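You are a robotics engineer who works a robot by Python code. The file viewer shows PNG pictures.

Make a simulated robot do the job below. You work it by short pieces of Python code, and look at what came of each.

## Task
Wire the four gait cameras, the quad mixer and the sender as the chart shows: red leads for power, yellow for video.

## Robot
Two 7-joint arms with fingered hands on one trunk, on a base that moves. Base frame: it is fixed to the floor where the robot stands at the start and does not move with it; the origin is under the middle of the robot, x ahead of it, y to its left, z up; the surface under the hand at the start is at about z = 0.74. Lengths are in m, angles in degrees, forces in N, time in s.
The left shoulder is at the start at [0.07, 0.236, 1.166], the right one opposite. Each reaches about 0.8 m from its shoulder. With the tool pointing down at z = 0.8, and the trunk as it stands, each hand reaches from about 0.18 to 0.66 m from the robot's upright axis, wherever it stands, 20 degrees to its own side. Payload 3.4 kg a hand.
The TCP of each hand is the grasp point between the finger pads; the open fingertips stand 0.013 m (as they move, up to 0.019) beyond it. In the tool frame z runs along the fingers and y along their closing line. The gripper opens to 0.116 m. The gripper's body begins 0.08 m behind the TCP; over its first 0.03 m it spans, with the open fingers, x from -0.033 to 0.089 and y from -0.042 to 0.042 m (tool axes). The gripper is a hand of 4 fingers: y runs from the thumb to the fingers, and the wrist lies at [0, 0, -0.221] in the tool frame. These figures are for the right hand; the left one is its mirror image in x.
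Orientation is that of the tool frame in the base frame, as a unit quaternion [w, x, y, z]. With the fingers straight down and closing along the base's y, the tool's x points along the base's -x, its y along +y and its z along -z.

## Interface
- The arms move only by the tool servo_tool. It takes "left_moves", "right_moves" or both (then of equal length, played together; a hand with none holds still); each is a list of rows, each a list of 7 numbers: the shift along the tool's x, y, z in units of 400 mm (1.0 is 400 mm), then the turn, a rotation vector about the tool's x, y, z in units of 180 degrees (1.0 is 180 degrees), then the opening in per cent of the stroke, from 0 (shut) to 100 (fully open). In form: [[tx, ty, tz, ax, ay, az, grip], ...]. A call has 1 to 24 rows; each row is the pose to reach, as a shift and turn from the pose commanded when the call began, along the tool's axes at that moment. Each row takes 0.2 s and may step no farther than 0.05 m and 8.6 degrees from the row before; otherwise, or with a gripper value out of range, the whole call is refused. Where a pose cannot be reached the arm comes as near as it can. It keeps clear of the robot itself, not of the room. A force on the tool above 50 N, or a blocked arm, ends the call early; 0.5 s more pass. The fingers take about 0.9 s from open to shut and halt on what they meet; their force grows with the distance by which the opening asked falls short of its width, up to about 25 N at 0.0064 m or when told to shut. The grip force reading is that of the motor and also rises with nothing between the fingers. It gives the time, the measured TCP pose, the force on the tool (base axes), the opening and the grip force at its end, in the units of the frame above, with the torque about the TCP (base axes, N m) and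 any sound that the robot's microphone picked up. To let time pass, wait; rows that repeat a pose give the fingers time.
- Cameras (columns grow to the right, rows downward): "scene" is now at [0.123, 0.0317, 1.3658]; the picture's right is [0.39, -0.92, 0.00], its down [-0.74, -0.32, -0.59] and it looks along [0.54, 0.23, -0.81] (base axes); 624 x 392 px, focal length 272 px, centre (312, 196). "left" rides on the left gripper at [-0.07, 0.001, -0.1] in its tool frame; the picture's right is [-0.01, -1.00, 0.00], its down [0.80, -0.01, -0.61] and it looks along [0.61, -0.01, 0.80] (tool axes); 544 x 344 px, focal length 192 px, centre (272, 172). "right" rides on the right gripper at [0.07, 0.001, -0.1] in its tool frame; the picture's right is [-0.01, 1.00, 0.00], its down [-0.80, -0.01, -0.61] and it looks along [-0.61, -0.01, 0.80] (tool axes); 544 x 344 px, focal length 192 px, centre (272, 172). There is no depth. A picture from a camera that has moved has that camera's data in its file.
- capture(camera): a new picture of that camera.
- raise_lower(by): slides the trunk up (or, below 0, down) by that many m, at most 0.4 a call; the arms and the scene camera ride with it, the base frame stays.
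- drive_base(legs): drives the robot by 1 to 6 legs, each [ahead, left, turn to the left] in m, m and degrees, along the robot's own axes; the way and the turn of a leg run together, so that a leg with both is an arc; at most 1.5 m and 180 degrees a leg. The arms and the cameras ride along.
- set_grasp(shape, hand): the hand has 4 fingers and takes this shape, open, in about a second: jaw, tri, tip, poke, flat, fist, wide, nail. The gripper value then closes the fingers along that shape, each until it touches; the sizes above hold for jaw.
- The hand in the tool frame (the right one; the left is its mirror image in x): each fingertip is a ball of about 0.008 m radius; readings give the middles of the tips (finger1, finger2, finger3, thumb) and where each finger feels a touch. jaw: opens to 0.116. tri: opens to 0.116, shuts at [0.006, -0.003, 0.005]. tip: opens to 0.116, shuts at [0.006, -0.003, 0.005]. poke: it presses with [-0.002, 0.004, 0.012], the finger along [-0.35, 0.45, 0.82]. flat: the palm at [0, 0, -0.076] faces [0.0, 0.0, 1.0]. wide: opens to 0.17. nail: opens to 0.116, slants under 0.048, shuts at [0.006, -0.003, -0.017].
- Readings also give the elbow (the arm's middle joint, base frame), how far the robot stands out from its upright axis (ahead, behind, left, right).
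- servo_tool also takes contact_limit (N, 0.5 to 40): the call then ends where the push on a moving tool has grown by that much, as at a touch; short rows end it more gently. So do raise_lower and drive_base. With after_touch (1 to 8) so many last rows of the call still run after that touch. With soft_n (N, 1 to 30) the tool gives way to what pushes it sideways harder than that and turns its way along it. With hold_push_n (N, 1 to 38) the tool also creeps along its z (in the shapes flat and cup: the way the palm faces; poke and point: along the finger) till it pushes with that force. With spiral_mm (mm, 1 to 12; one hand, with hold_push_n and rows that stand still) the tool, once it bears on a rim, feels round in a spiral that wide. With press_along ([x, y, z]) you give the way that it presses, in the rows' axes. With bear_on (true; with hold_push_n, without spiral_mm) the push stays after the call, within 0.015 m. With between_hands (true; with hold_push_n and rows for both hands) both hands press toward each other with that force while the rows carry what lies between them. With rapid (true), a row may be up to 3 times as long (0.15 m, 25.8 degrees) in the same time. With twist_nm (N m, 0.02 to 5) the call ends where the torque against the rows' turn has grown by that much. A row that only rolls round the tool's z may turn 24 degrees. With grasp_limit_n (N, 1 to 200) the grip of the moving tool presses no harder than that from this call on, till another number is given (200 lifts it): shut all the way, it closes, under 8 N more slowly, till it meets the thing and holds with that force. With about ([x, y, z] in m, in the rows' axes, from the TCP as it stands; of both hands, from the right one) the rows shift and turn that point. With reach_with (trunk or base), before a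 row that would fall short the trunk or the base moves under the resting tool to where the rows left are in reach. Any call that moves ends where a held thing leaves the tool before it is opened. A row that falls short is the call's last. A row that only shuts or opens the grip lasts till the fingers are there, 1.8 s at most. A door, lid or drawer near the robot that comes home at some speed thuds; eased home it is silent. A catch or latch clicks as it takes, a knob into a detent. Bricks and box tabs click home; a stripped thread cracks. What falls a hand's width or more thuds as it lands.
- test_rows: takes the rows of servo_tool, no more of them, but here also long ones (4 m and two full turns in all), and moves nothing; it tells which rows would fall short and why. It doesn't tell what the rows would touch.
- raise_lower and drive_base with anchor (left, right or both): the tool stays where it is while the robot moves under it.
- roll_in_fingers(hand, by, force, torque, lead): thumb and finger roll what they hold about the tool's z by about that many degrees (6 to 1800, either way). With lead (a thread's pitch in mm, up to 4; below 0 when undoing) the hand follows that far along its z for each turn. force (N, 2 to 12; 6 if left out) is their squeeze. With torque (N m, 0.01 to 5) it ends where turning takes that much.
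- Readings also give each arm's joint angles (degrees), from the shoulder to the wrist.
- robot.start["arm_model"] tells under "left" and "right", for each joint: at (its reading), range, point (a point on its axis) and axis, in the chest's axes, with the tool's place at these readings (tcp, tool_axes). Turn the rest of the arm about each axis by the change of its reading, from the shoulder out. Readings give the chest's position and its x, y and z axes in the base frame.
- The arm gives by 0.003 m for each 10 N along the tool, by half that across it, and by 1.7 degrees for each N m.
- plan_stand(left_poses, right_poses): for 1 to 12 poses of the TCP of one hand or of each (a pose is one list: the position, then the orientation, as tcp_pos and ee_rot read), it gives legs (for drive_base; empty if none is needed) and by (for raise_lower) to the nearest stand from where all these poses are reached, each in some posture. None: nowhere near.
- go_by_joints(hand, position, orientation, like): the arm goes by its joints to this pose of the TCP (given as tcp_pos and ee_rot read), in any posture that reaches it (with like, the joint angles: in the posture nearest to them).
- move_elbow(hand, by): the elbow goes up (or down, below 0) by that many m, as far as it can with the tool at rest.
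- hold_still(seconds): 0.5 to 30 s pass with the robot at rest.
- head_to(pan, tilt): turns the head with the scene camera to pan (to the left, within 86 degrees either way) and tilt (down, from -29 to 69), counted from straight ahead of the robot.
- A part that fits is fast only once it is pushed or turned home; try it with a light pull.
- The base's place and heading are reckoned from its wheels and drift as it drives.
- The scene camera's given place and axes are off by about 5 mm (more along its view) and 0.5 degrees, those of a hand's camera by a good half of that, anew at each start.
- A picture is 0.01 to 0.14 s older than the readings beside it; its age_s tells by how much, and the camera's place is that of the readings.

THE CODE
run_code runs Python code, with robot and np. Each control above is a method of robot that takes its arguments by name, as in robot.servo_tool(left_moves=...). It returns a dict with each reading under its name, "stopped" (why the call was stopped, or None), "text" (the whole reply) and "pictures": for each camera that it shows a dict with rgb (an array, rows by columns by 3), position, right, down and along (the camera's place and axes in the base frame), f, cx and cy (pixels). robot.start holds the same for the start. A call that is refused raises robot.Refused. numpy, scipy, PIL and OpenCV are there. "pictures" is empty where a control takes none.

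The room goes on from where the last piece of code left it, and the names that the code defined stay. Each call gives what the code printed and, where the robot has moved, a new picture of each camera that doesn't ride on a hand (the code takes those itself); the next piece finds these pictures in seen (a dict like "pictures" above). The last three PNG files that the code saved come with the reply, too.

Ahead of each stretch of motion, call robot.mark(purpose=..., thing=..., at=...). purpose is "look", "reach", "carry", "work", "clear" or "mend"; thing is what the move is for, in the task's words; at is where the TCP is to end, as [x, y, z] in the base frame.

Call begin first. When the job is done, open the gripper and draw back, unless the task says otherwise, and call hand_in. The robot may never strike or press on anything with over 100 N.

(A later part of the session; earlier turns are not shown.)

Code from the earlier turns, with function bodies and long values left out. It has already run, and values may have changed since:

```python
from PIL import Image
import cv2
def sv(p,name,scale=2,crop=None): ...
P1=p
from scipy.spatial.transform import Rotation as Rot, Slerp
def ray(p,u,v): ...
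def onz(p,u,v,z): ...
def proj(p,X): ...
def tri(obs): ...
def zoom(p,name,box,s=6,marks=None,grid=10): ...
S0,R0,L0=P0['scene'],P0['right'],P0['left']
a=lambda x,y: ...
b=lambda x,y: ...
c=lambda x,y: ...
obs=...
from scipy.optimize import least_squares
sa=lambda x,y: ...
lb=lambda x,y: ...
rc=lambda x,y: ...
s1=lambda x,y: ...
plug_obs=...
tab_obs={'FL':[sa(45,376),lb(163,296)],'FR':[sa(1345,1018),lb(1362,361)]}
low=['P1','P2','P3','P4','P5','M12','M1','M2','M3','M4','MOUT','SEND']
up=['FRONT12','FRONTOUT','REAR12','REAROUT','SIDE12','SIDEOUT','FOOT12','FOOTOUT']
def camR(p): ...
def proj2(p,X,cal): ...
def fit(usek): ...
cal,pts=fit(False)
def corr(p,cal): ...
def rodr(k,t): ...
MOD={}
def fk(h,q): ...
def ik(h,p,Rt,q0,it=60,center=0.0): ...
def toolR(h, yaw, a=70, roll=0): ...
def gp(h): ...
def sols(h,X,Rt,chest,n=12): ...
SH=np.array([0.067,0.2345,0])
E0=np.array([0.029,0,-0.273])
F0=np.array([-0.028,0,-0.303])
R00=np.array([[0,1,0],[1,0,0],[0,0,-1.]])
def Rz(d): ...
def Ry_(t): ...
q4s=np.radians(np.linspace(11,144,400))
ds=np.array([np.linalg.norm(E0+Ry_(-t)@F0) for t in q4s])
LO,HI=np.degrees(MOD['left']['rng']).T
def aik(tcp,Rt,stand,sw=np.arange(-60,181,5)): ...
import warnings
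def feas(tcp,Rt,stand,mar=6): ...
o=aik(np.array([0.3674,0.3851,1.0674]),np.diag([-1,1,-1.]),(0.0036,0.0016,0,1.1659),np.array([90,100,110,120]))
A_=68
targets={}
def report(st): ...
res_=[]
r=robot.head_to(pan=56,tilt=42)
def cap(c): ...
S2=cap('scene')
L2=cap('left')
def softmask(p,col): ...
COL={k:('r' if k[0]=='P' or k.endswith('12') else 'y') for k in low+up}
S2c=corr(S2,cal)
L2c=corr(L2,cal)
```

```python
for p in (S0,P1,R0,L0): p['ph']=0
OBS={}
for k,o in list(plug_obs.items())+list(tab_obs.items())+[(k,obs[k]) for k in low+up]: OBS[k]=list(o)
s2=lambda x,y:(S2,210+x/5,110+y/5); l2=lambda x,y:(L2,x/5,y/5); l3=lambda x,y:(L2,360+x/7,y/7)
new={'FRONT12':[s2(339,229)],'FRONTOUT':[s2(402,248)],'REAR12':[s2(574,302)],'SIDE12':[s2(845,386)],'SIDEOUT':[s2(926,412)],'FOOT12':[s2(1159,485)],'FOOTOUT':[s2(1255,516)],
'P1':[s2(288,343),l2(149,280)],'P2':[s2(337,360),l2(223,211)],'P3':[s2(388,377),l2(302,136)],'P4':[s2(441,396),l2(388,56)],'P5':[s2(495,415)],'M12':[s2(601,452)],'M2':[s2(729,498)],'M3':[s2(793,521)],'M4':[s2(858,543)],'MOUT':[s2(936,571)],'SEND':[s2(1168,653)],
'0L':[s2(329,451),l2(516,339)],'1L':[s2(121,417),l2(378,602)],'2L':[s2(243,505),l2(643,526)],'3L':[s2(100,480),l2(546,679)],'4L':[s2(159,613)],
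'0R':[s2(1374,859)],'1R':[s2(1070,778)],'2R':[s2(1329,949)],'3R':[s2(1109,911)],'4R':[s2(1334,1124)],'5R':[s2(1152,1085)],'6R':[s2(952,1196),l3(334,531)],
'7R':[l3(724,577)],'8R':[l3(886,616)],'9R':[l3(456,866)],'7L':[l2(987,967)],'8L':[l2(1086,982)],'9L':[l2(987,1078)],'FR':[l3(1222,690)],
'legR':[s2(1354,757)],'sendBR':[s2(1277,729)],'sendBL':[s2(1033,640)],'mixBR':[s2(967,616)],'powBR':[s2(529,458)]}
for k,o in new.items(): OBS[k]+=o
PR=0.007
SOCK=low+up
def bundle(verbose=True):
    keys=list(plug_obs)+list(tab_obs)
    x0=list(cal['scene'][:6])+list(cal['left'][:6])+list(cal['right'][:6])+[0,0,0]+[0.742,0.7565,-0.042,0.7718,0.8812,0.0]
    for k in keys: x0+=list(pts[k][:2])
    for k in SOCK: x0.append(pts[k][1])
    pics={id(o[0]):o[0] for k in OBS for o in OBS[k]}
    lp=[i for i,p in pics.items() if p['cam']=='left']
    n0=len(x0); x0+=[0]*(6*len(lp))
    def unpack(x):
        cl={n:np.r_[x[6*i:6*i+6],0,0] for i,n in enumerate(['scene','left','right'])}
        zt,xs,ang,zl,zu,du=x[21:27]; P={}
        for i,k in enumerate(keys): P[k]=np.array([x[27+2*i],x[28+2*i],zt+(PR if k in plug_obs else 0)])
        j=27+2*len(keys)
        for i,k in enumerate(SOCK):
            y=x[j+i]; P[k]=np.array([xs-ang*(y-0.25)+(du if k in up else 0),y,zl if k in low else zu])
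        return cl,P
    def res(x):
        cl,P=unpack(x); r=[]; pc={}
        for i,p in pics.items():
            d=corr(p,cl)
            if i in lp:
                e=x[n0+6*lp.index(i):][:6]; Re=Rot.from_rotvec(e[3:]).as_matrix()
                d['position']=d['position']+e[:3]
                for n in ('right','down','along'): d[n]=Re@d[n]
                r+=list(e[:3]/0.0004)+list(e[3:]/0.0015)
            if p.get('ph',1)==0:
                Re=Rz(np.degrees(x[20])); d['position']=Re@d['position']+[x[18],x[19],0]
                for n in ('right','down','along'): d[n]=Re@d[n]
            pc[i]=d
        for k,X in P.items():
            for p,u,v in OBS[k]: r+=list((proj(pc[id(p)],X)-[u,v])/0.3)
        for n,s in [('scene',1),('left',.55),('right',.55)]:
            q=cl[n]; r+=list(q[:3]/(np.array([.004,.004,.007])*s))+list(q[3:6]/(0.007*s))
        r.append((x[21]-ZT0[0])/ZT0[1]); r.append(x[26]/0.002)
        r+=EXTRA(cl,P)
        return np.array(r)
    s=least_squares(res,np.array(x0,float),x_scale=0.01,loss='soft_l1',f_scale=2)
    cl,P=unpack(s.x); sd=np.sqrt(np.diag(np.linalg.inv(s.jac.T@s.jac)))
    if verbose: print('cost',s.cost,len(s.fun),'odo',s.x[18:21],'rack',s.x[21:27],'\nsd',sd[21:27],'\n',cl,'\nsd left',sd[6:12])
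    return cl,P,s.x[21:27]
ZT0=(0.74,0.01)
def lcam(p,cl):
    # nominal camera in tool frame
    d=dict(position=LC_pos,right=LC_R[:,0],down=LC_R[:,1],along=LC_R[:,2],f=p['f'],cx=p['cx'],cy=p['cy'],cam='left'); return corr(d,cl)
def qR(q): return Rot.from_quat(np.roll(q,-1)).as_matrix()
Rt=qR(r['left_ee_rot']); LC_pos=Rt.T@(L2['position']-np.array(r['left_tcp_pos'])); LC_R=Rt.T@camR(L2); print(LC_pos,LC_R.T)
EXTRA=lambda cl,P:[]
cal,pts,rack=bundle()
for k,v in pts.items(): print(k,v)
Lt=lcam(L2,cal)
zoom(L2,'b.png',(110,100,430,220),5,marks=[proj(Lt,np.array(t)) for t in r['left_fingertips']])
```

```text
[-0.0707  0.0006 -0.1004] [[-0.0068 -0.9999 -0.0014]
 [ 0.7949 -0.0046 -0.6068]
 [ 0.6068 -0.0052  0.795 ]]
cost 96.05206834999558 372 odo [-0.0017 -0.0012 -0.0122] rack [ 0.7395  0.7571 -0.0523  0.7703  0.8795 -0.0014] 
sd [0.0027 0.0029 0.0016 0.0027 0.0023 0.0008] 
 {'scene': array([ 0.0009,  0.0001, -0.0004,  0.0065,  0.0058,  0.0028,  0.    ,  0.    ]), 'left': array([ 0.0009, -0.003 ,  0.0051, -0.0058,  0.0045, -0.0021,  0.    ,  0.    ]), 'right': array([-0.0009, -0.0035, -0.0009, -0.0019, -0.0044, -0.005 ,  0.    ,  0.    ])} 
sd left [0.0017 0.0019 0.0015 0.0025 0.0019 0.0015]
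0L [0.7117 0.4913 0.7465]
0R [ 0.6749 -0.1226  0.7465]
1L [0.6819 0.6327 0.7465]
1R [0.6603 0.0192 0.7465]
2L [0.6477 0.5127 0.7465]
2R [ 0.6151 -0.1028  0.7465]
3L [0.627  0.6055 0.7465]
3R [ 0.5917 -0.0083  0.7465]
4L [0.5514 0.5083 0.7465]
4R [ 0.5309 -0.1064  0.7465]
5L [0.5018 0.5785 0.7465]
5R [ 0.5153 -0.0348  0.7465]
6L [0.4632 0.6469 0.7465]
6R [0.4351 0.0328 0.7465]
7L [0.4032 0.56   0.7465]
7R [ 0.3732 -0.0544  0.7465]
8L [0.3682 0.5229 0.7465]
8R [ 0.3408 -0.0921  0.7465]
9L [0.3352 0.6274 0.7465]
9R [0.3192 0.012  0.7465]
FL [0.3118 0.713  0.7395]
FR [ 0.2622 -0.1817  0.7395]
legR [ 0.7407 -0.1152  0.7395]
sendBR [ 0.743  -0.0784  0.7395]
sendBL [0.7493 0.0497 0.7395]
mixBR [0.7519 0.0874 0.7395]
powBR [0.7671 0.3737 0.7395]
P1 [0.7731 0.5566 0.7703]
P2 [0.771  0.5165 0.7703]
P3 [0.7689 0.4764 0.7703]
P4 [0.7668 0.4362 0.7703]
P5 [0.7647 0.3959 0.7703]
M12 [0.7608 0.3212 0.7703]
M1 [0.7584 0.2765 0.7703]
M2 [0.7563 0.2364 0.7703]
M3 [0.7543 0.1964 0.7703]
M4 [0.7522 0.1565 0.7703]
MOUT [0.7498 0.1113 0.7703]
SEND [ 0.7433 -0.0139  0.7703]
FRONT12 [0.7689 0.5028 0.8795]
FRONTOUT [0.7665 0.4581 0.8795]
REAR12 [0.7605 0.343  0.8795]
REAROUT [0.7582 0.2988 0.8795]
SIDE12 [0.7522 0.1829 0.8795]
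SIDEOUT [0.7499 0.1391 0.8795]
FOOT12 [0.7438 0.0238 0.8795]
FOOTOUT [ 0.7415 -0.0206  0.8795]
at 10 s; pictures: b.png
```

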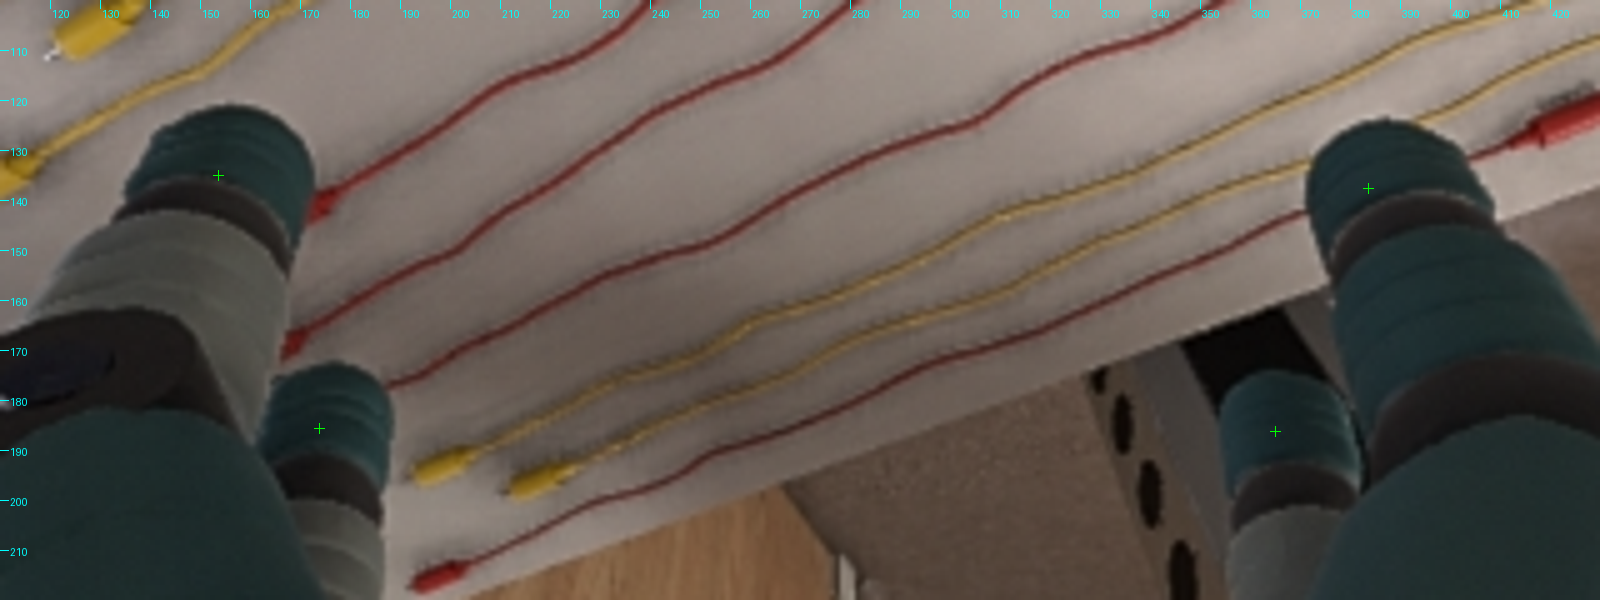

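```python
from scipy.ndimage import gaussian_filter, map_coordinates
from scipy.optimize import minimize
DIM=dict(Lb=0.030,Rb=0.007,Lr=0.010,r1=0.0045,r2=0.003,rc=0.002)
def circ(c,ax,r_,n=20):
    u=np.cross(ax,[0.3,0.1,0.9]);u/=np.linalg.norm(u);v=np.cross(ax,u);t=np.linspace(0,2*np.pi,n,endpoint=False)
    return c+r_*(np.cos(t)[:,None]*u+np.sin(t)[:,None]*v)
def hull_sd(uv,G):
    h=cv2.convexHull(uv.astype(np.float32),returnPoints=False)[:,0]; h=uv[h]
    e=np.roll(h,-1,0)-h; n=np.stack([e[:,1],-e[:,0]],1); n/=np.linalg.norm(n,axis=1)[:,None]+1e-12
    if ((h.mean(0)-h[0])@n[0])>0: n=-n
    return (G@n.T-(h*n).sum(1)).max(1)
def plug_sd(pc,c,ax,G,D):
    f=c+ax*D['Lb']/2; b_=c-ax*D['Lb']/2; e=b_-ax*D['Lr']
    s1=hull_sd(proj(pc,np.r_[circ(f,ax,D['Rb']),circ(b_,ax,D['Rb'])]),G)
    s2=hull_sd(proj(pc,np.r_[circ(b_,ax,D['r1']),circ(e,ax,D['r2'])]),G)
    s3=hull_sd(proj(pc,np.r_[circ(e,ax,D['rc']),circ(e-ax*0.02,ax,D['rc'])]),G)
    return np.minimum(np.minimum(s1,s2),s3)
def chroma(p,col):
    im=np.asarray(p['rgb']).astype(float); R_,G,B=im[...,0],im[...,1],im[...,2]
    return (R_-G) if col=='r' else (np.minimum(R_,G)-B)
def dirv(yaw,pitch=0):
    y,p_=np.radians([yaw,pitch]); return np.array([np.cos(y)*np.cos(p_),np.sin(y)*np.cos(p_),np.sin(p_)])
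def fit_plug(pc,col,c0,yaw0,dims=False,show=None):
    M=softmask(pc,col); c=np.array(c0,float); yaw=yaw0; D=dict(DIM)
    for it,(mar,bl) in enumerate([(0.008,2.0),(0.004,1.0),(0.003,0.6)]):
        ax=dirv(yaw); uv=proj(pc,np.r_[circ(c+ax*(0.015+mar),ax,0.007+mar),circ(c-ax*0.028,ax,0.007+mar)])
        lo=np.maximum(uv.min(0).astype(int),0); hi=np.minimum(uv.max(0).astype(int)+1,M.shape[::-1])
        G=np.stack(np.meshgrid(np.arange(lo[0],hi[0]),np.arange(lo[1],hi[1])),-1).reshape(-1,2)
        G=G[hull_sd(uv,G+0.5)<0]; Mb=gaussian_filter(M,bl-0.5) if bl>0.7 else M; m=Mb[G[:,1],G[:,0]]
        def res(x):
            DD=dict(D)
            if len(x)>3: DD.update(Lb=x[3],Rb=x[4],Lr=x[5])
            sd=plug_sd(pc,np.array([x[0],x[1],c[2]]),dirv(x[2]*1000),G+0.5,DD)
            return 1/(1+np.exp(np.clip(sd/(bl*0.55),-30,30)))-m
        x0=[c[0],c[1],yaw/1000]+([D['Lb'],D['Rb'],D['Lr']] if dims and it==2 else [])
        s=least_squares(res,x0,x_scale=0.001,diff_step=1e-4); c[:2]=s.x[:2]; yaw=s.x[2]*1000
    if dims: print('dims',s.x[3:])
    return c,yaw,np.sqrt(np.mean(s.fun**2))
L2c=corr(L2,cal); S2c=corr(S2,cal); YAW={}
for k in ['0L','1L','2L','3L','6R','7R','8R','9R']:
    print(k,fit_plug(L2c,COL[k],pts[k],87 if k[1]=='L' else -93,True))
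for k in ['0R','1R','2R','3R','4R','5R','6R']:
    print(k,fit_plug(S2c,COL[k],pts[k],87 if k[1]=='L' else -93,True))
print('pins',[np.linalg.norm(onz(L2c,*l3(*a_)[1:],0.7465)-onz(L2c,*l3(*b_)[1:],0.7465)) for a_,b_ in [((398,503),(434,490)),((796,548),(846,530)),((958,589),(998,575))]])
Image.fromarray((np.hstack([softmask(L2,'r'),softmask(L2,'y')])*255).astype(np.uint8)).save('m.png')
```

```text
dims [0.0262 0.0069 0.0114]
0L (array([0.7121, 0.4896, 0.7465]), np.float64(86.45001800572545), np.float64(0.07590375999444611))
dims [0.0252 0.0065 0.0109]
1L (array([0.6824, 0.6291, 0.7465]), np.float64(87.69392030935819), np.float64(0.09266818987117491))
dims [0.0267 0.0066 0.0116]
2L (array([0.6485, 0.5092, 0.7465]), np.float64(86.82181963107719), np.float64(0.06493907803274601))
dims [0.0254 0.0065 0.0105]
3L (array([0.6271, 0.602 , 0.7465]), np.float64(86.49767077764875), np.float64(0.08013744379176335))
dims [0.0269 0.0066 0.0099]
6R (array([0.436 , 0.0345, 0.7465]), np.float64(-92.87490201809135), np.float64(0.07736965340921018))
dims [0.0268 0.0067 0.0089]
7R (array([ 0.3747, -0.0516,  0.7465]), np.float64(-93.98367710173834), np.float64(0.09685943873230599))
dims [0.0274 0.0063 0.0089]
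8R (array([ 0.3424, -0.0883,  0.7465]), np.float64(-93.20194400383288), np.float64(0.08182753717638105))
dims [0.0266 0.0063 0.0084]
9R (array([0.3208, 0.0138, 0.7465]), np.float64(-91.17685981105745), np.float64(0.11246830054683019))
dims [0.0276 0.0072 0.012 ]
0R (array([ 0.675 , -0.1211,  0.7465]), np.float64(-93.12754434507383), np.float64(0.1172616068006706))
dims [0.0298 0.0075 0.0097]
1R (array([0.6598, 0.0215, 0.7465]), np.float64(-91.74893926316891), np.float64(0.11571062507692251))
dims [0.0279 0.0074 0.0117]
2R (array([ 0.6151, -0.1004,  0.7465]), np.float64(-93.1999721656919), np.float64(0.09412527674932522))
dims [0.0291 0.0073 0.0103]
3R (array([ 0.5912, -0.0072,  0.7465]), np.float64(-93.40509776297984), np.float64(0.11349248578364184))
dims [0.0274 0.0071 0.0112]
4R (array([ 0.5305, -0.1051,  0.7465]), np.float64(-91.91500763495992), np.float64(0.11840317504792237))
dims [0.0274 0.0073 0.012 ]
5R (array([ 0.5154, -0.0343,  0.7465]), np.float64(-88.20835585631093), np.float64(0.11590386649266829))
dims [0.0286 0.007  0.0109]
6R (array([0.435 , 0.0342, 0.7465]), np.float64(-92.85009470598825), np.float64(0.12048102377963778))
pins [np.float64(0.00822454730536717), np.float64(0.010922877299277598), np.float64(0.008688636293354412)]
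at 10 s; pictures: m.png
```

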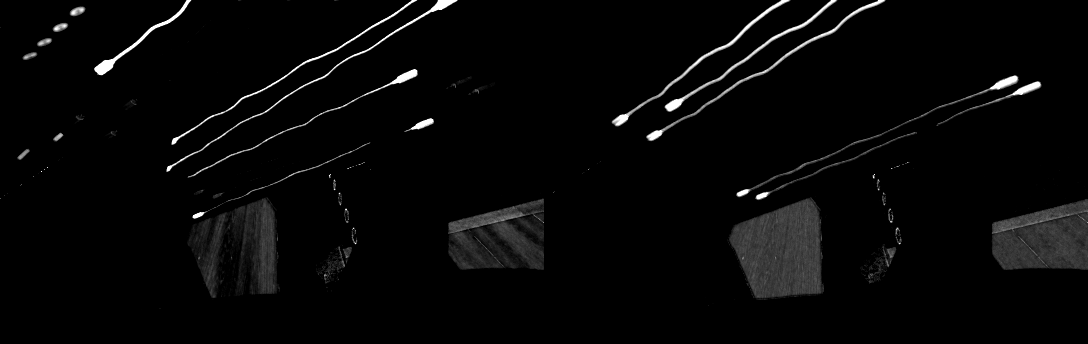

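```python
DIM.update(Lb=0.0265,Rb=0.0067,Lr=0.0105)
ST=(0.0521,0.0974,-30.45,1.1267); A_=73; GP=gp('left')
for k,yaw in [('0L',80),('3L',87),('6L',87),('8L',87),('P1',-3),('P5',-3),('M3',-3),('SEND',-3),('FOOT12',-3),('0R',-85),('4R',-93),('9R',-93)]:
    R=toolR('left',yaw,A_); X=pts[k]-([0.022,0,0] if abs(yaw)<10 else 0)
    o=aik(X-R@GP,R,ST,np.array([20,50,80]))
    print(k)
    if o is None: continue
    for q,el in zip(*o): print('   ',np.round(q[0]),np.round(q[1,4:]),np.round(el,2))
S0c=corr(S0,cal)
for x,y in [(258,178),(305,232),(330,215),(285,160)]:
    o,d=ray(S0c,x/2.5,y/2.5); print([o+d*(yy-o[1])/d[1]-[0.3674,0.3851,1.0674] for yy in (0.372,0.398)])
```

```text
0L
    [  19.   23.   14.   56.  -57.  -84. -173.] [123.  84.   7.] [0.38 0.31 0.9 ]
    [  19.   38.  -13.   56.  -30.  -93. -163.] [150.  93.  17.] [0.4  0.36 0.93]
    [  29.   51.  -46.   56.   -2.  -97. -151.] [178.  97.  29.] [0.42 0.38 0.97]
3L
    [   3.   22.   34.   70.  -57.  -79. -179.] [123.  79.   1.] [0.32 0.35 0.88]
    [  -5.   38.   14.   70.  -33.  -90. -167.] [147.  90.  13.] [0.32 0.41 0.91]
    [  -7.   56.   -9.   70.   -7.  -96. -152.] [173.  96.  28.] [0.35 0.45 0.97]
6L
    [-18.  -2.  54. 102. -58. -65. 173.] [122.  65.  -7.] [0.18 0.31 0.86]
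    [ -36.   15.   38.  102.  -42.  -82. -173.] [138.  82.   7.] [0.16 0.41 0.9 ]
    [ -50.   35.   27.  102.  -22.  -94. -154.] [158.  94.  26.] [0.19 0.49 0.97]
8L
    [ -41.  -16.   29.  123.  -66.  -81. -172.] [114.  81.   8.] [0.06 0.29 0.91]
    [ -52.   10.   16.  123.  -49. -103. -159.] [131. 103.  21.] [0.09 0.41 0.94]
    [ -58.   36.    7.  123.  -24. -118. -138.] [156. 118.  42.] [0.17 0.49 0.99]
P1
    [ -5.  26.  62.  67.  82. -39.  18.] [ -98.   39. -162.] [0.29 0.39 0.89]
    [-22.  36.  46.  67. 111. -24.  15.] [ -69.   24. -165.] [0.27 0.45 0.93]
    [-36.  50.  31.  67. 174. -14. -24.] [ -6.  14. 156.] [0.27 0.49 0.98]
P5
    [-12.  10.  44.  95.  49. -25.  55.] [-131.   25. -125.] [0.23 0.34 0.86]
    [-26.  29.  29.  95.  15. -12. 113.] [-165.   12.  -67.] [0.23 0.43 0.91]
    [ -38.   50.   18.   95.  -43.  -19. -165.] [137.  19.  15.] [0.27 0.49 0.98]
M3
    [-11.  14.   8. 103. -32. -31. 140.] [148.  31. -40.] [0.25 0.33 0.86]
    [-10.  38. -10. 103. -36. -44. 170.] [144.  44. -10.] [0.3  0.41 0.91]
    [   5.   60.  -39.  103.  -32.  -56. -166.] [148.  56.  14.] [0.38 0.44 0.98]
SEND
    [ 16.  10. -28.  81. -52. -55. 166.] [128.  55. -14.] [0.33 0.24 0.87]
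    [  30.   25.  -54.   81.  -35.  -68. -179.] [145.  68.   1.] [0.4  0.28 0.91]
    [  52.   32.  -87.   81.  -17.  -76. -162.] [163.  76.  18.] [0.46 0.27 0.98]
FOOT12
    [ 14.  14. -21. 104. -37. -64. 144.] [143.  64. -36.] [0.34 0.27 0.87]
    [ 29.  35. -44. 104. -24. -76. 165.] [156.  76. -15.] [0.41 0.32 0.93]
    [  58.   47.  -81.  104.   -8.  -82. -173.] [172.  82.   7.] [0.47 0.33 1.02]
0R
    [ 32.  13. -11.  48.  94. -53.  -1.] [-86.  53. 179.] [0.4  0.23 0.92]
    [ 38.  24. -41.  48. 125. -43.  -7.] [-55.  43. 173.] [0.43 0.26 0.94]
    [ 50.  31. -73.  48. 165. -36. -21.] [-15.  36. 159.] [0.46 0.27 0.97]
4R
    [  5.  14. -11.  86.  85. -54.  11.] [ -95.   54. -169.] [0.31 0.29 0.86]
    [ 15.  34. -36.  86. 111. -35.   7.] [ -69.   35. -173.] [0.37 0.34 0.9 ]
    [ 37.  47. -72.  86. 160. -21. -22.] [-20.  21. 158.] [0.43 0.35 0.97]
9R
    [-47.  13.  -2. 125.  85. -51.  -3.] [-95.  51. 177.] [0.11 0.41 0.93]
    [-42.  40. -16. 125. 104. -26.  -6.] [-76.  26. 174.] [0.21 0.47 0.95]
    [ -18.   64.  -47.  125. -165.  -10.  -83.] [15. 10. 97.] [0.33 0.48 0.99]
[array([-0.0582, -0.0131,  0.1294]), array([-0.044 ,  0.0129,  0.1165])]
[array([-0.0525, -0.0131,  0.0981]), array([-0.0379,  0.0129,  0.0829])]
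[array([-0.0357, -0.0131,  0.098 ]), array([-0.0199,  0.0129,  0.0827])]
[array([-0.0418, -0.0131,  0.13  ]), array([-0.0264,  0.0129,  0.1172])]
at 10 s; pictures: none, as the robot has not moved
```

```python
def chestT(r):
    return np.array(r['chest position']),np.array(r['chest axes']).T
def handpts(open_=0.116):
    w=open_/2+0.016; k=max(w,0.06)
    return np.array([[sx*0.027,sy*w,0.013] for sx in(-1,1) for sy in(-1,1)]+[[sx*0.033,sy*k,-0.04] for sx in(-1,1) for sy in(-1,1)]+[[-0.089,0,-0.08],[-0.089,0,-0.12],[0.05,0,-0.09],[0.05,0,-0.125]])
c0,Rc=chestT(r); q0=np.array(r['left_joint angles'])
Rg=toolR('left',74,66); Xg=np.array([0.645,0.475,0.865])
qg=aik(Xg-Rg@GP,Rg,ST,np.array([45]))[0][0,1]; print(qg)
for s in np.linspace(0,1,11):
    x,R,A,Pn=fk('left',np.radians(q0+(qg-q0)*s)); x=c0+Rc@x; R=Rc@R; H=x+handpts()@R.T
    print(round(s,1),x,'maxx',H[:,0].max().round(3),'minz',H[:,2].min().round(3),'maxy',H[:,1].max().round(3),'elbow',c0+Rc@Pn[3])
```

```text
[ -6.9172  40.2552  13.6656 106.1034 153.1452 108.9889  -7.3807]
0.0 [0.5582 0.244  1.0281] maxx 0.635 minz 1.015 maxy 0.325 elbow [0.4076 0.4742 1.1183]
0.1 [0.572  0.1428 1.0298] maxx 0.647 minz 0.989 maxy 0.228 elbow [0.4161 0.465  1.1003]
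0.2 [0.5848 0.0605 1.0672] maxx 0.664 minz 1.012 maxy 0.182 elbow [0.421  0.4565 1.0803]
0.3 [0.6099 0.0145 1.1271] maxx 0.689 minz 1.071 maxy 0.144 elbow [0.4221 0.4487 1.0588]
0.4 [0.654  0.0142 1.1873] maxx 0.733 minz 1.126 maxy 0.146 elbow [0.4194 0.4419 1.0365]
0.5 [0.7129 0.0596 1.2236] maxx 0.786 minz 1.131 maxy 0.197 elbow [0.4126 0.4361 1.0141]
0.6 [0.7713 0.1415 1.218 ] maxx 0.832 minz 1.118 maxy 0.25 elbow [0.4019 0.4312 0.992 ]
0.7 [0.8077 0.2434 1.1653] maxx 0.847 minz 1.079 maxy 0.321 elbow [0.3873 0.4274 0.9711]
0.8 [0.8026 0.3455 1.076 ] maxx 0.843 minz 1.0 maxy 0.421 elbow [0.3692 0.4245 0.9518]
0.9 [0.7467 0.4285 0.9728] maxx 0.814 minz 0.917 maxy 0.49 elbow [0.3477 0.4223 0.9348]
1.0 [0.6462 0.4784 0.8837] maxx 0.724 minz 0.854 maxy 0.521 elbow [0.3233 0.4208 0.9205]
at 10 s; pictures: none, as the robot has not moved
```

```python
from scipy.interpolate import PchipInterpolator, CubicSpline
STATE={'r':r}
def pose():
    r=STATE['r']; return np.array(r['left_tcp_pos']),qR(r['left_ee_rot'])
def gpose():
    p,R=pose(); return p+R@GP,R
def mkrows(way,grip0=None,vmax=0.04,wmax=7.5,nmin=2,start=None,ease=True):
    """way: list of (grasp point, R, opening m). smooth path through them."""
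    p0,R0_=start if start is not None else pose()
    g0=STATE.get('grip',100) if grip0 is None else grip0
    Xs=[p0+R0_@GP]+[np.array(w[0],float) for w in way]; Rs=[R0_]+[w[1] for w in way]
    gs=[g0]+[w[2]/0.116*100 for w in way]
    seg=[max(np.linalg.norm(Xs[i+1]-Xs[i])/vmax,np.degrees(Rot.from_matrix(Rs[i].T@Rs[i+1]).magnitude())/wmax,0.3) for i in range(len(way))]
    T=np.r_[0,np.cumsum(seg)]; fx=PchipInterpolator(T,np.array(Xs)); fr=Slerp(T,Rot.from_matrix(Rs))
    n=max(nmin,int(np.ceil(T[-1]))+(1 if ease else 0))
    while True:
        w=np.ones(n)
        if ease and n>=4: w[0]=0.55;w[-1]=0.4; w[-2]=0.8
        t=np.minimum(np.cumsum(w)/w.sum()*T[-1],T[-1]); X=fx(t); R=fr(t).as_matrix(); Pp=X-R@GP
        Pa=np.r_[[p0],Pp]; Ra=np.r_[[R0_],R]
        if np.linalg.norm(np.diff(Pa,axis=0),axis=1).max()<0.047 and np.degrees(Rot.from_matrix(np.transpose(Ra[:-1],(0,2,1))@Ra[1:]).magnitude()).max()<8.3: break
        n+=1
    g=np.interp(t,T,gs)
    return [list(np.r_[R0_.T@(Pp[i]-p0)/0.4,Rot.from_matrix(R0_.T@R[i]).as_rotvec()/np.pi,g[i]].astype(float)) for i in range(n)]
def show(r):
    X,R=gpose(); z=R[:,2]
    print('stop',r['stopped'],'| G',X,'yaw %.1f a %.1f'%(np.degrees(np.arctan2(z[1],z[0])),np.degrees(np.arccos(-z[2]))),'F',r['left_contact_force'],r.get('left_mean force',''),'open',r['left_opening'],'gf',r['left_grasp_force'],'q',r['left_joint angles'],'elb',r['left_elbow'],'t',r['time'])
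    ex=[k for k in r if k not in KN]
    for k in ex: print('   ',k,r[k])
KN=set(robot.start)|{'left_mean force',"left joints allow a turn about the tool's z of",'right_mean force'}
def run(rows,quiet=False,**kw):
    r=robot.servo_tool(left_moves=rows,**kw); STATE['r']={**STATE['r'],**r}; STATE['grip']=rows[-1][6]
    if not quiet: show(r)
    return r
def go(way,vmax=0.04,wmax=7.5,nmin=2,**kw):
    rows=mkrows(way,vmax=vmax,wmax=wmax,nmin=nmin); assert len(rows)<=24,len(rows)
    return run(rows,**kw)
def test(way,**kw):
    rows=mkrows(way,**kw); t=robot.test_rows(left_moves=rows); print(len(rows),t['text']); return rows
way=[([0.64,-0.03,0.89],toolR('left',-68,52),0.045),([0.668,-0.125,0.80],toolR('left',-87,A_),0.026)]
rows=test(way)
p0,R0_=pose()
for row in rows:
    R=R0_@Rot.from_rotvec(np.array(row[3:6])*np.pi).as_matrix(); x=p0+R0_@np.array(row[:3])*0.4; H=x+handpts(row[6]*0.00116)@R.T
    print(x,H.max(0),H.min(0))
```

```text
14 every row is in reach
left fingertips at the last pose, as now bent (base frame): [[0.732, -0.133, 0.837], [0.732, -0.122, 0.801], [0.6, -0.128, 0.801], [0.6, -0.139, 0.837]]
[0.568  0.2226 1.0228] [0.6402 0.3025 1.1473] [0.5002 0.1461 1.0071]
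[0.5795 0.1859 1.0135] [0.6428 0.2646 1.1456] [0.5089 0.1142 0.9935]
[0.5903 0.1508 1.0027] [0.654  0.2279 1.1411] [0.518  0.0832 0.9792]
[0.6003 0.1172 0.9905] [0.6635 0.1926 1.1338] [0.5274 0.054  0.9644]
[0.6097 0.085  0.977 ] [0.6714 0.1665 1.1238] [0.5345 0.0263 0.9491]
[0.6184 0.0542 0.9624] [0.6778 0.1465 1.1111] [0.5419 0.0001 0.9332]
[0.6265 0.0248 0.9468] [0.6827 0.1269 1.0958] [ 0.5494 -0.0247  0.917 ]
[ 0.6341 -0.0033  0.9302] [0.687  0.1075 1.0781] [ 0.5573 -0.0482  0.9004]
[ 0.6411 -0.0301  0.9129] [0.6928 0.088  1.058 ] [ 0.5655 -0.0706  0.8835]
[ 0.6481 -0.0554  0.8942] [0.7008 0.0694 1.0352] [ 0.5748 -0.0916  0.8642]
[ 0.6549 -0.0789  0.8729] [0.7093 0.051  1.0086] [ 0.5844 -0.1107  0.8424]
[ 0.6611 -0.101   0.8494] [0.7174 0.032  0.9788] [ 0.594  -0.1282  0.8191]
[ 0.6658 -0.1177  0.8297] [0.7235 0.0163 0.9531] [ 0.6017 -0.1413  0.7998]
[ 0.668  -0.1258  0.8196] [0.7265 0.0082 0.9398] [ 0.6056 -0.1476  0.79  ]
at 10 s; pictures: scene
```

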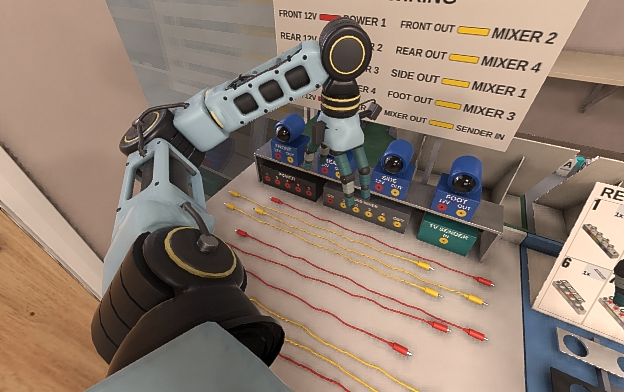

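```python
robot.mark(purpose='reach',thing='red lead',at=[0.675,-0.115,0.768])
way=[([0.635,-0.03,0.89],toolR('left',-68,52),0.045),([0.667,-0.120,0.795],toolR('left',-87,A_),0.026)]
r=go(way)
def capL():
    p=cap('left'); rr=STATE['r']; p['tcp']=np.array(rr['left_tcp_pos']); p['tips']=np.array(rr['left_fingertips']); return p
L3=capL(); L3c=corr(L3,cal)
print(r['left_fingertips'])
zoom(L3,'a.png',(0,0,544,344),3,marks=[proj(L3c,X) for X in pts.values()]+[proj(lcam(L3,cal),t) for t in L3['tips']],grid=20)
zoom(L3,'b.png',(200,100,350,260),7,marks=[proj(L3c,X) for X in pts.values()]+[proj(lcam(L3,cal),t) for t in L3['tips']])
```

```text
stop None | G [ 0.6644 -0.1206  0.7948] yaw -87.3 a 73.0 F [-0.5, 0.4, -0.6]  open 0.0257 gf 0.0 q [32.2, 26.8, -30.0, 64.6, 107.4, -45.2, 10.5] elb [0.4173, 0.2814, 0.9272] t 14.1
[[-0.0188, 0.0211, 0.0038], [0.0195, 0.0204, 0.0035], [0.0188, -0.0212, 0.0048], [-0.0191, -0.0214, 0.0052]]
at 14 s; pictures: scene, a.png, b.png
```

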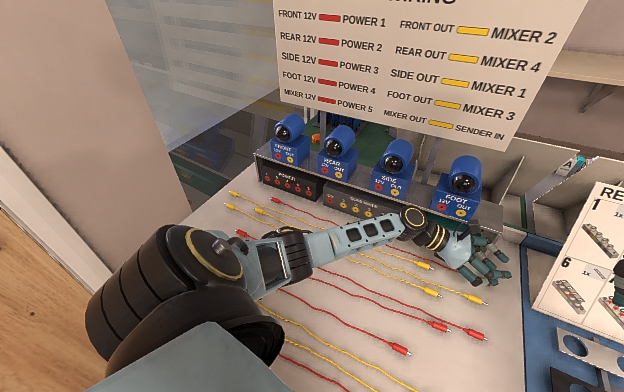

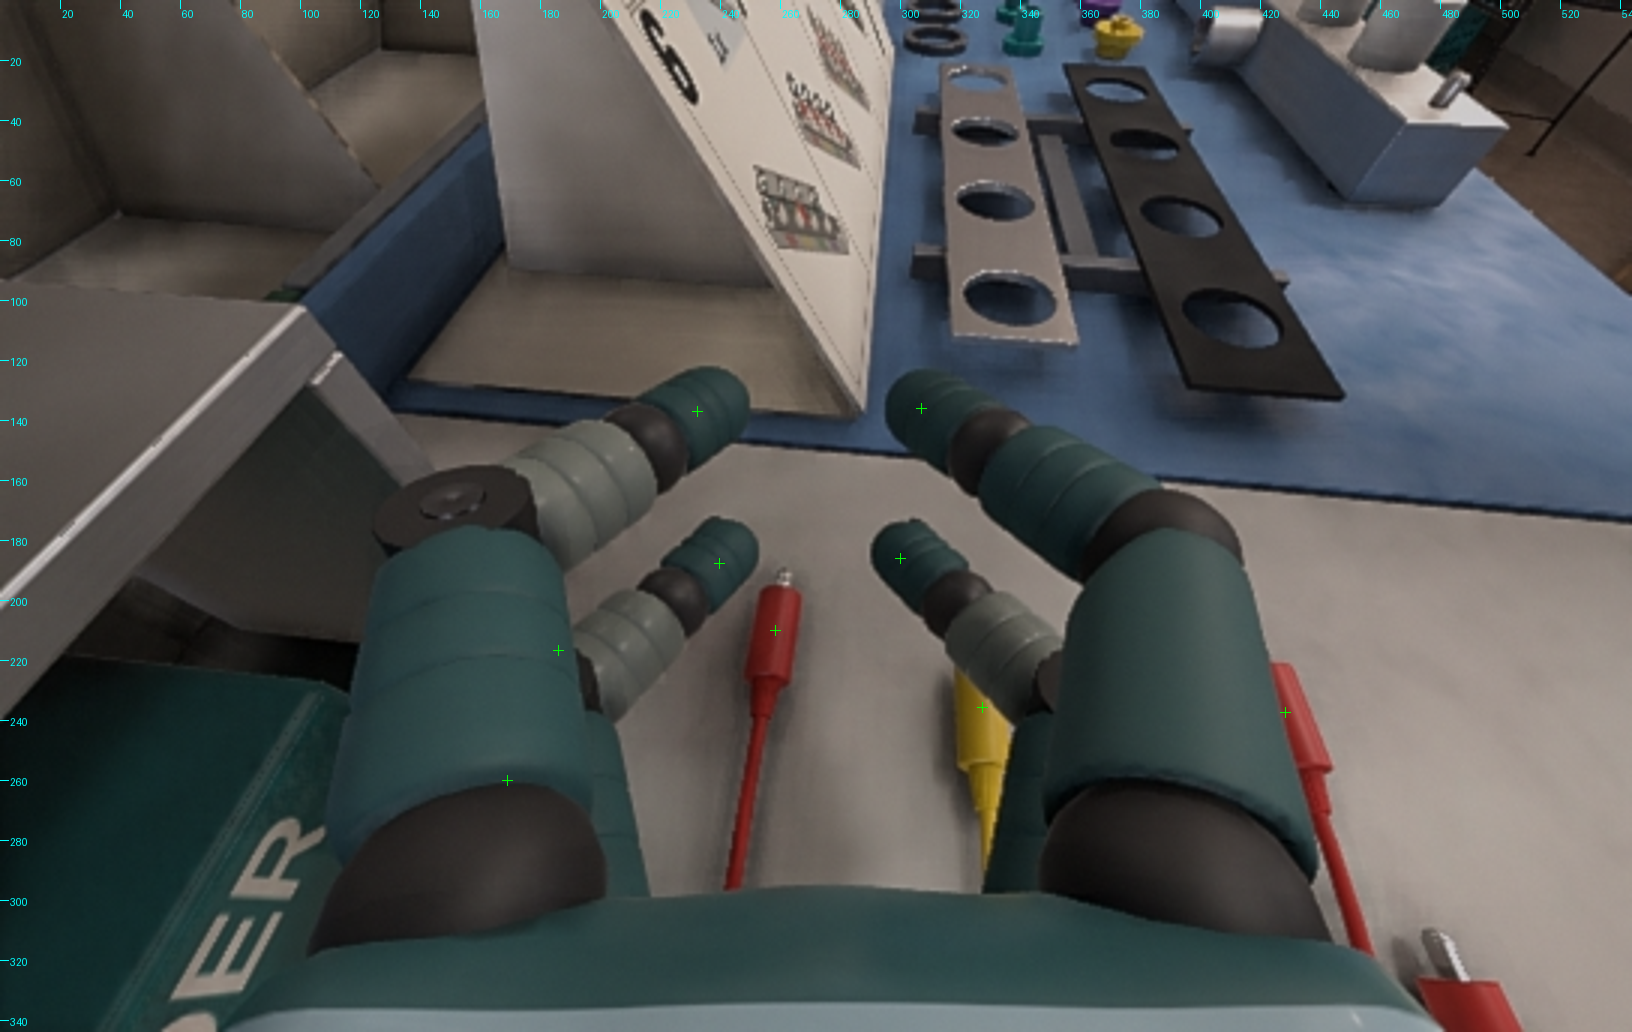

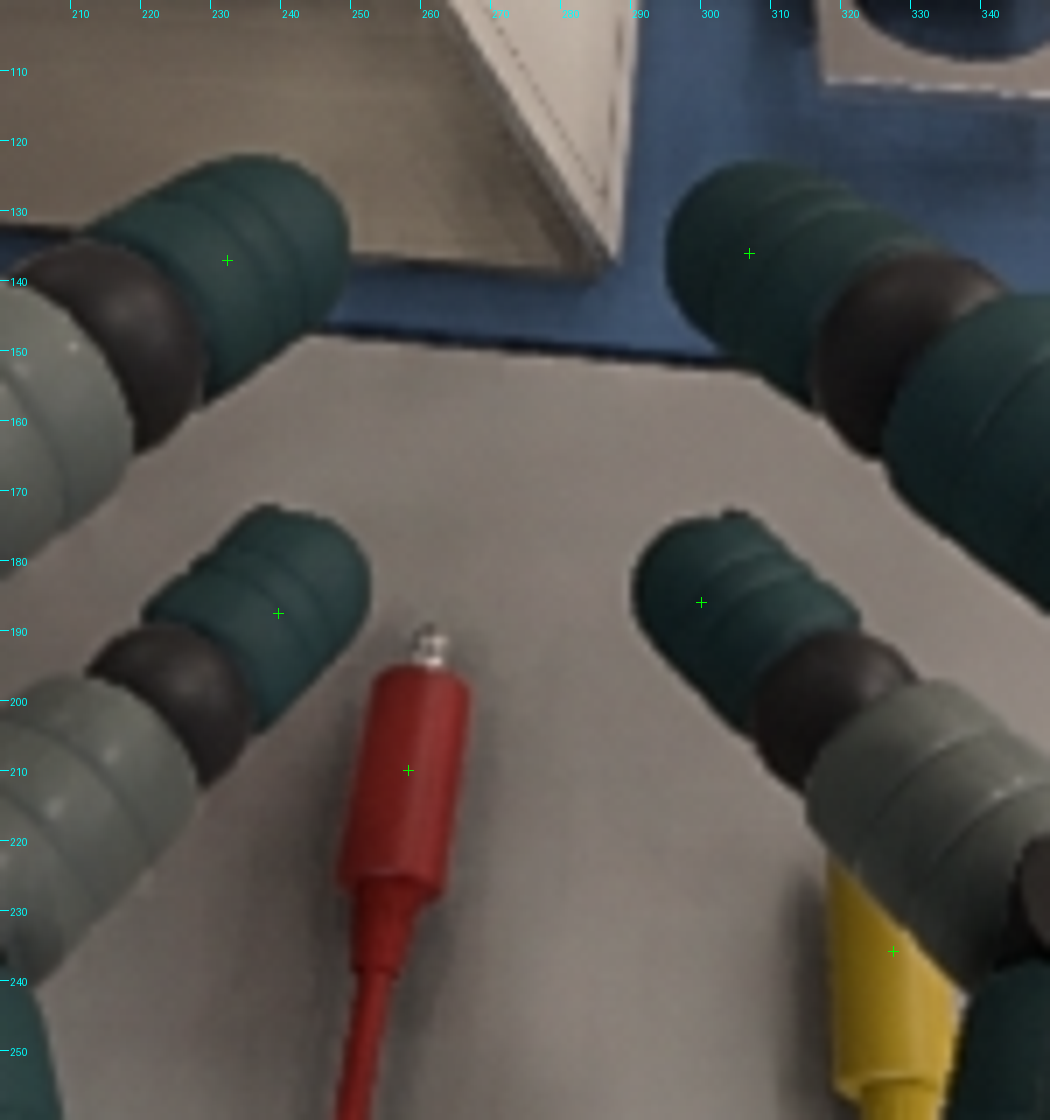

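```python
ODO=[-0.0017,-0.0012,-0.0122]
def cw(p):
    d=corr(p,cal)
    if p.get('ph',1)==0:
        Re=Rz(np.degrees(ODO[2])); d['position']=Re@d['position']+[ODO[0],ODO[1],0]
        for n in ('right','down','along'): d[n]=Re@d[n]
    return d
print(fit_plug(L3c,'r',pts['0R'],-93,True))
OBS['0R'].append((L3,258,210))
for k in plug_obs:
    no=[]
    for p,u,v in OBS[k]:
        if p is P1 and k in('1L',): continue
        pc=cw(p); c_,yw,e=fit_plug(pc,COL[k],onz(pc,u,v,pts[k][2]),87 if k[1]=='L' else -93)
        uv=proj(pc,c_)
        if np.linalg.norm(uv-[u,v])<3: no.append((p,*uv)); YAW.setdefault(k,[]).append(round(yw,1))
        else: print('skip',k,p['cam'],uv,u,v)
    OBS[k]=no
print(YAW)
def EXTRA(cl,P):
    Lt=lcam(L2,cl); o=[]
    for sx,uc,vc in [(-1,272.35,135.85),(1,271.6,184.2)]:
        uv=proj(Lt,np.array([[sx*0.019,0.021,0.005],[sx*0.019,-0.021,0.005]])).mean(0)
        o+=[(uv[0]-uc)/0.4,(uv[1]-vc)/1.0]
    for sx,uc in [(-1,(157+387.5)/2),(1,(175.5+367)/2)]:
        uv=proj(Lt,np.array([[sx*0.019,0.066,0.005],[sx*0.019,-0.066,0.005]])).mean(0); o.append((uv[0]-uc)/0.7)
    return o
cal,pts,rack=bundle()
L3c=corr(L3,cal)
print(fit_plug(L3c,'r',pts['0R'],-93,True),pts['0R'],pts['M12'])
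```

```text
dims [0.0269 0.0069 0.0105]
(array([ 0.675 , -0.1205,  0.7465]), np.float64(-93.2342555423903), np.float64(0.06566391259828497))
skip 0L right [498.5195 144.2223] 502.0 144.2
skip 2L right [528.5275 117.9347] 532.0 118.2
{'0L': [np.float64(85.8), np.float64(86.3), np.float64(86.3), np.float64(86.4)], '0R': [np.float64(-92.7), np.float64(-93.4), np.float64(-94.3), np.float64(-93.3), np.float64(-93.2)], '1L': [np.float64(85.9), np.float64(87.8)], '1R': [np.float64(-92.9), np.float64(-91.1), np.float64(-92.0), np.float64(-91.0)], '2L': [np.float64(85.7), np.float64(87.6), np.float64(85.0), np.float64(86.8)], '2R': [np.float64(-92.1), np.float64(-93.5), np.float64(-91.9), np.float64(-93.1)], '3L': [np.float64(86.5), np.float64(84.7), np.float64(86.6)], '3R': [np.float64(-92.4), np.float64(-93.7), np.float64(-91.6), np.float64(-93.6)], '4L': [np.float64(89.1), np.float64(87.9), np.float64(87.9)], '4R': [np.float64(-92.5), np.float64(-92.1), np.float64(-92.1)], '5L': [np.float64(90.8), np.float64(91.0)], '5R': [np.float64(-87.5), np.float64(-89.6), np.float64(-88.1)], '6L': [np.float64(87.6), np.float64(87.1)], '6R': [np.float64(-92.7), np.float64(-93.0), np.float64(-92.7), np.float64(-92.9)], '7L': [np.float64(87.2), np.float64(86.8), np.float64(87.3), np.float64(88.1)], '7R': [np.float64(-92.7), np.float64(-93.6), np.float64(-93.9)], '8L': [np.float64(86.9), np.float64(87.4), np.float64(88.5), np.float64(88.3)], '8R': [np.float64(-92.4), np.float64(-92.7), np.float64(-93.6)], '9L': [np.float64(89.2), np.float64(88.8), np.float64(88.9), np.float64(89.1)], '9R': [np.float64(-91.3), np.float64(-91.7), np.float64(-91.6)]}
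cost 57.61755744973112 380 odo [-0.0018 -0.0016 -0.012 ] rack [ 0.738   0.7581 -0.0532  0.7697  0.8791 -0.0014] 
sd [0.0011 0.0011 0.0015 0.0013 0.0012 0.0008] 
 {'scene': array([ 0.0007,  0.0001, -0.0004,  0.0074,  0.0045,  0.0031,  0.    ,  0.    ]), 'left': array([-0.0006, -0.0019,  0.0049, -0.002 ,  0.0045, -0.0023,  0.    ,  0.    ]), 'right': array([ 0.0004, -0.0023, -0.0002,  0.    , -0.0038, -0.0039,  0.    ,  0.    ])} 
sd left [0.0003 0.0005 0.001  0.002  0.0017 0.0014]
dims [0.0272 0.0069 0.0107]
(array([ 0.6766, -0.1205,  0.745 ]), np.float64(-93.23347044812517), np.float64(0.06671857005462005)) [ 0.6767 -0.1204  0.745 ] [0.762  0.323  0.7697]
at 14 s; pictures: none, as the robot has not moved
```

```python
c_,yw,_=fit_plug(L3c,'r',pts['0R'],-93)
Xg=c_-dirv(yw)*0.0075; Rg=toolR('left',-89.5,A_)
r=go([([Xg[0],Xg[1],0.7515],Rg,0.026)],vmax=0.018,nmin=4)
X,R=gpose()
def line(d,n,grip=None,hold=0):
    p,R=pose(); g=STATE['grip'] if grip is None else grip/0.00116
    rows=[list(R.T@(np.array(d)*(i+1)/n)/0.4)+[0,0,0,g] for i in range(n)]
    return rows+[rows[-1]]*hold
r=run(line([Xg[0]-X[0],Xg[1]-X[1],-0.009],9),contact_limit=2)
print(Xg,r['left_fingertips'],r['left_moment'])
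L4=capL(); L4c=corr(L4,cal)
zoom(L4,'a.png',(0,0,544,344),2,grid=20)
zoom(L4,'b.png',(200,100,350,260),7,marks=[proj(L4c,c_),proj(L4c,gpose()[0])])
```

```text
stop None | G [ 0.6788 -0.1122  0.7524] yaw -89.2 a 73.0 F [0.6, 0.0, 0.6]  open 0.0257 gf 0.1 q [36.9, 20.3, -26.7, 45.2, 111.2, -53.6, -5.2] elb [0.4254, 0.2472, 0.9334] t 15.3
stop stopped in row 9 (left hand): the force on the tool changed by as much as was asked; the commanded pose now lies on the row's line, as far along as the tool got | G [ 0.6769 -0.1121  0.7464] yaw -89.2 a 72.9 F [0.0, 0.3, 1.2]  open 0.0258 gf 0.0 q [36.8, 19.8, -26.5, 44.2, 111.2, -53.5, -6.1] elb [0.4204, 0.2445, 0.9344] t 17.5
    left_touch [None, [0.0262, 0.021, 0.0072], [0.0247, -0.0208, 0.0089], None]
    stopped in row 9 (left hand) the force on the tool changed by as much as was asked; the commanded pose now lies on the row's line, as far along as the tool got
[ 0.677  -0.1132  0.745 ] [[-0.0188, 0.0211, 0.0038], [0.0191, 0.0205, 0.0047], [0.0178, -0.0211, 0.0031], [-0.0191, -0.0214, 0.0052]] [-0.03, 0.02, 0.01]
at 18 s; pictures: scene, a.png, b.png
```

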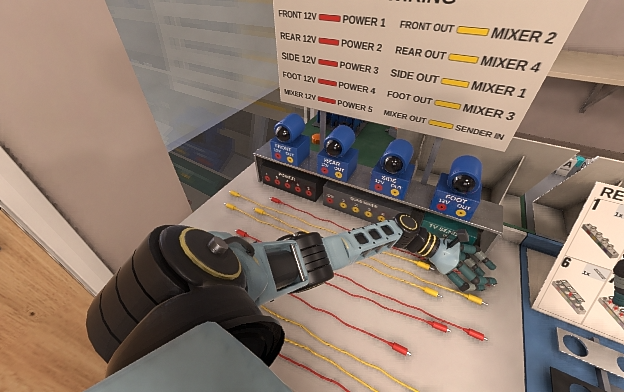

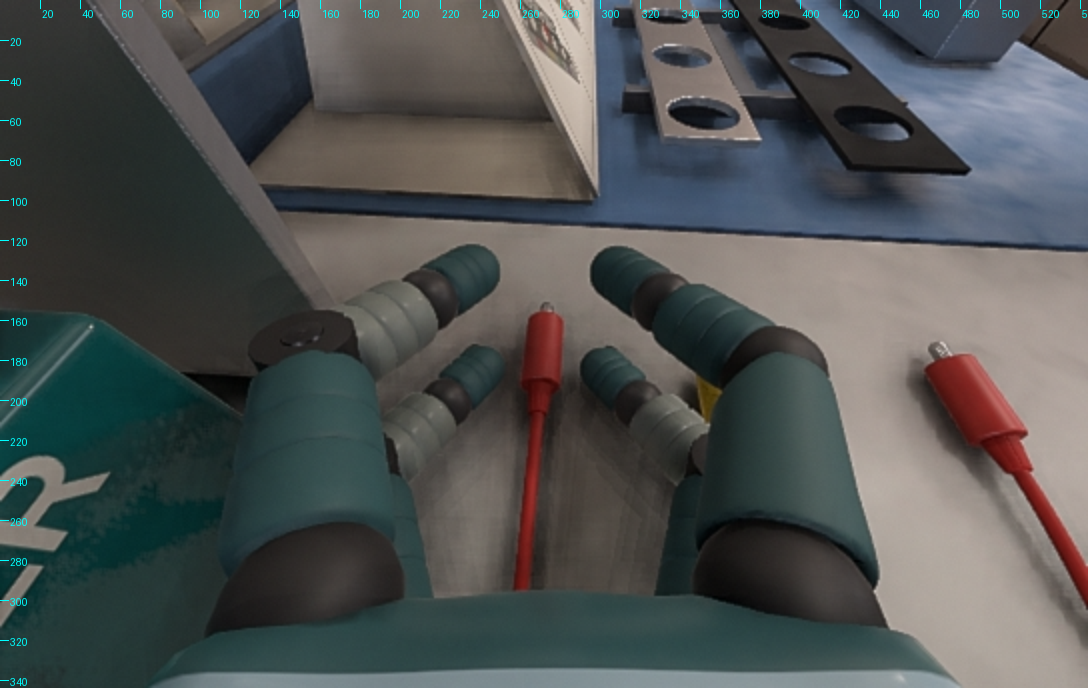

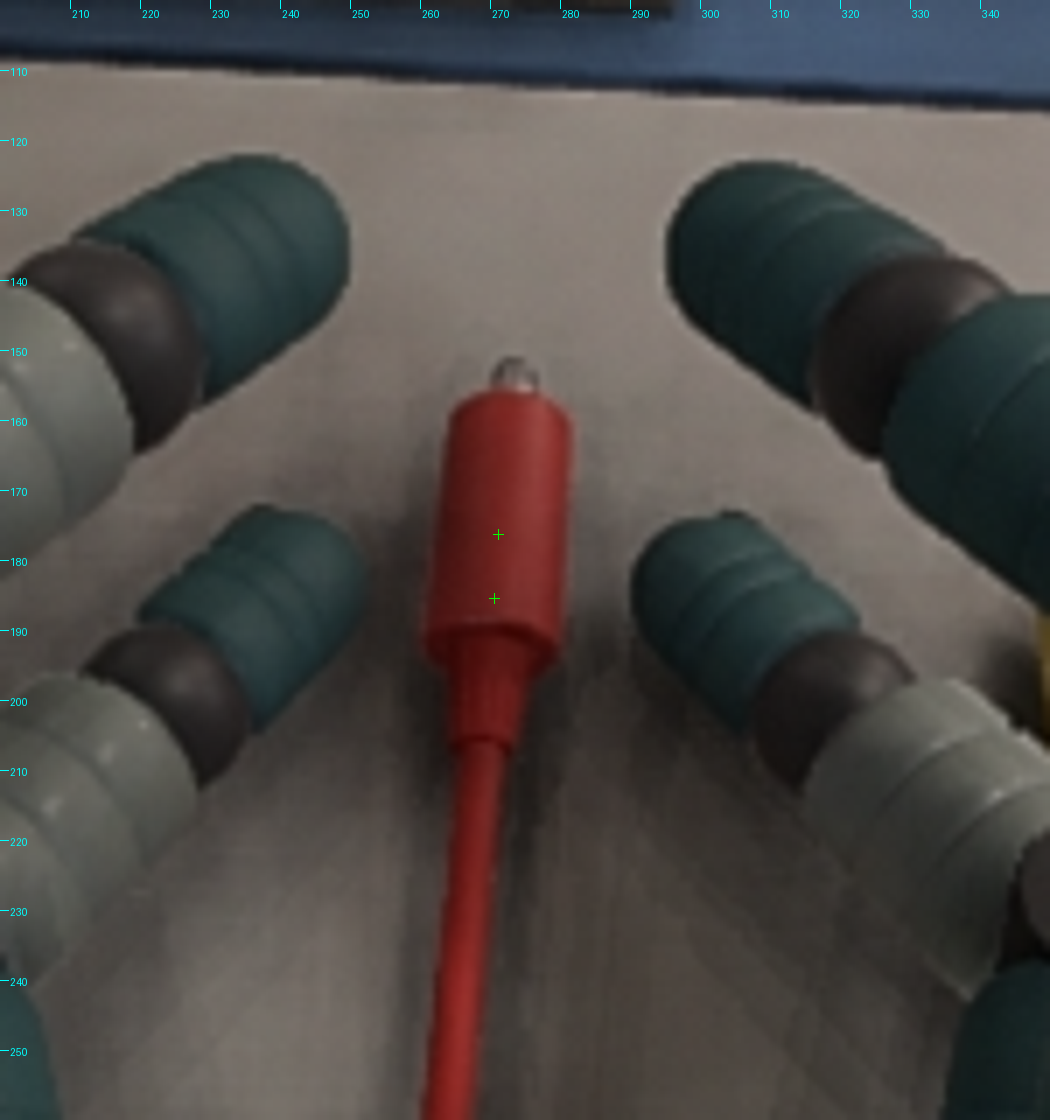

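```python
print(fit_plug(L4c,'r',c_,-93,True))
r=run([[0,0,0,0,0,0,0.005/0.00116]])
print(r['left_fingertips'],r['left_moment'])
L5=capL(); L5c=corr(L5,cal)
zoom(L5,'b.png',(200,100,350,260),7,marks=[proj(L5c,c_),proj(L5c,gpose()[0])])
```

```text
dims [0.0277 0.0069 0.0137]
(array([ 0.6763, -0.1204,  0.745 ]), np.float64(-93.38051260544363), np.float64(0.07830562192478506))
stop None | G [ 0.6769 -0.112   0.7461] yaw -89.1 a 72.9 F [-0.5, -0.5, 0.3] [-0.1, 0.01, 0.32] open 0.0139 gf 24.8 q [36.8, 19.8, -26.5, 44.2, 111.2, -53.5, -6.2] elb [0.4204, 0.2445, 0.9344] t 22.7
    left_touch [None, [0.019, 0.0066, 0.0035], [0.0191, -0.0067, 0.0035], None]
[[-0.0191, 0.0031, 0.0005], [0.0196, 0.012, 0.0035], [0.0194, -0.0116, 0.0025], [-0.0194, -0.0067, 0.0003]] [-0.01, 0.05, 0.01]
at 23 s; pictures: scene, b.png
```

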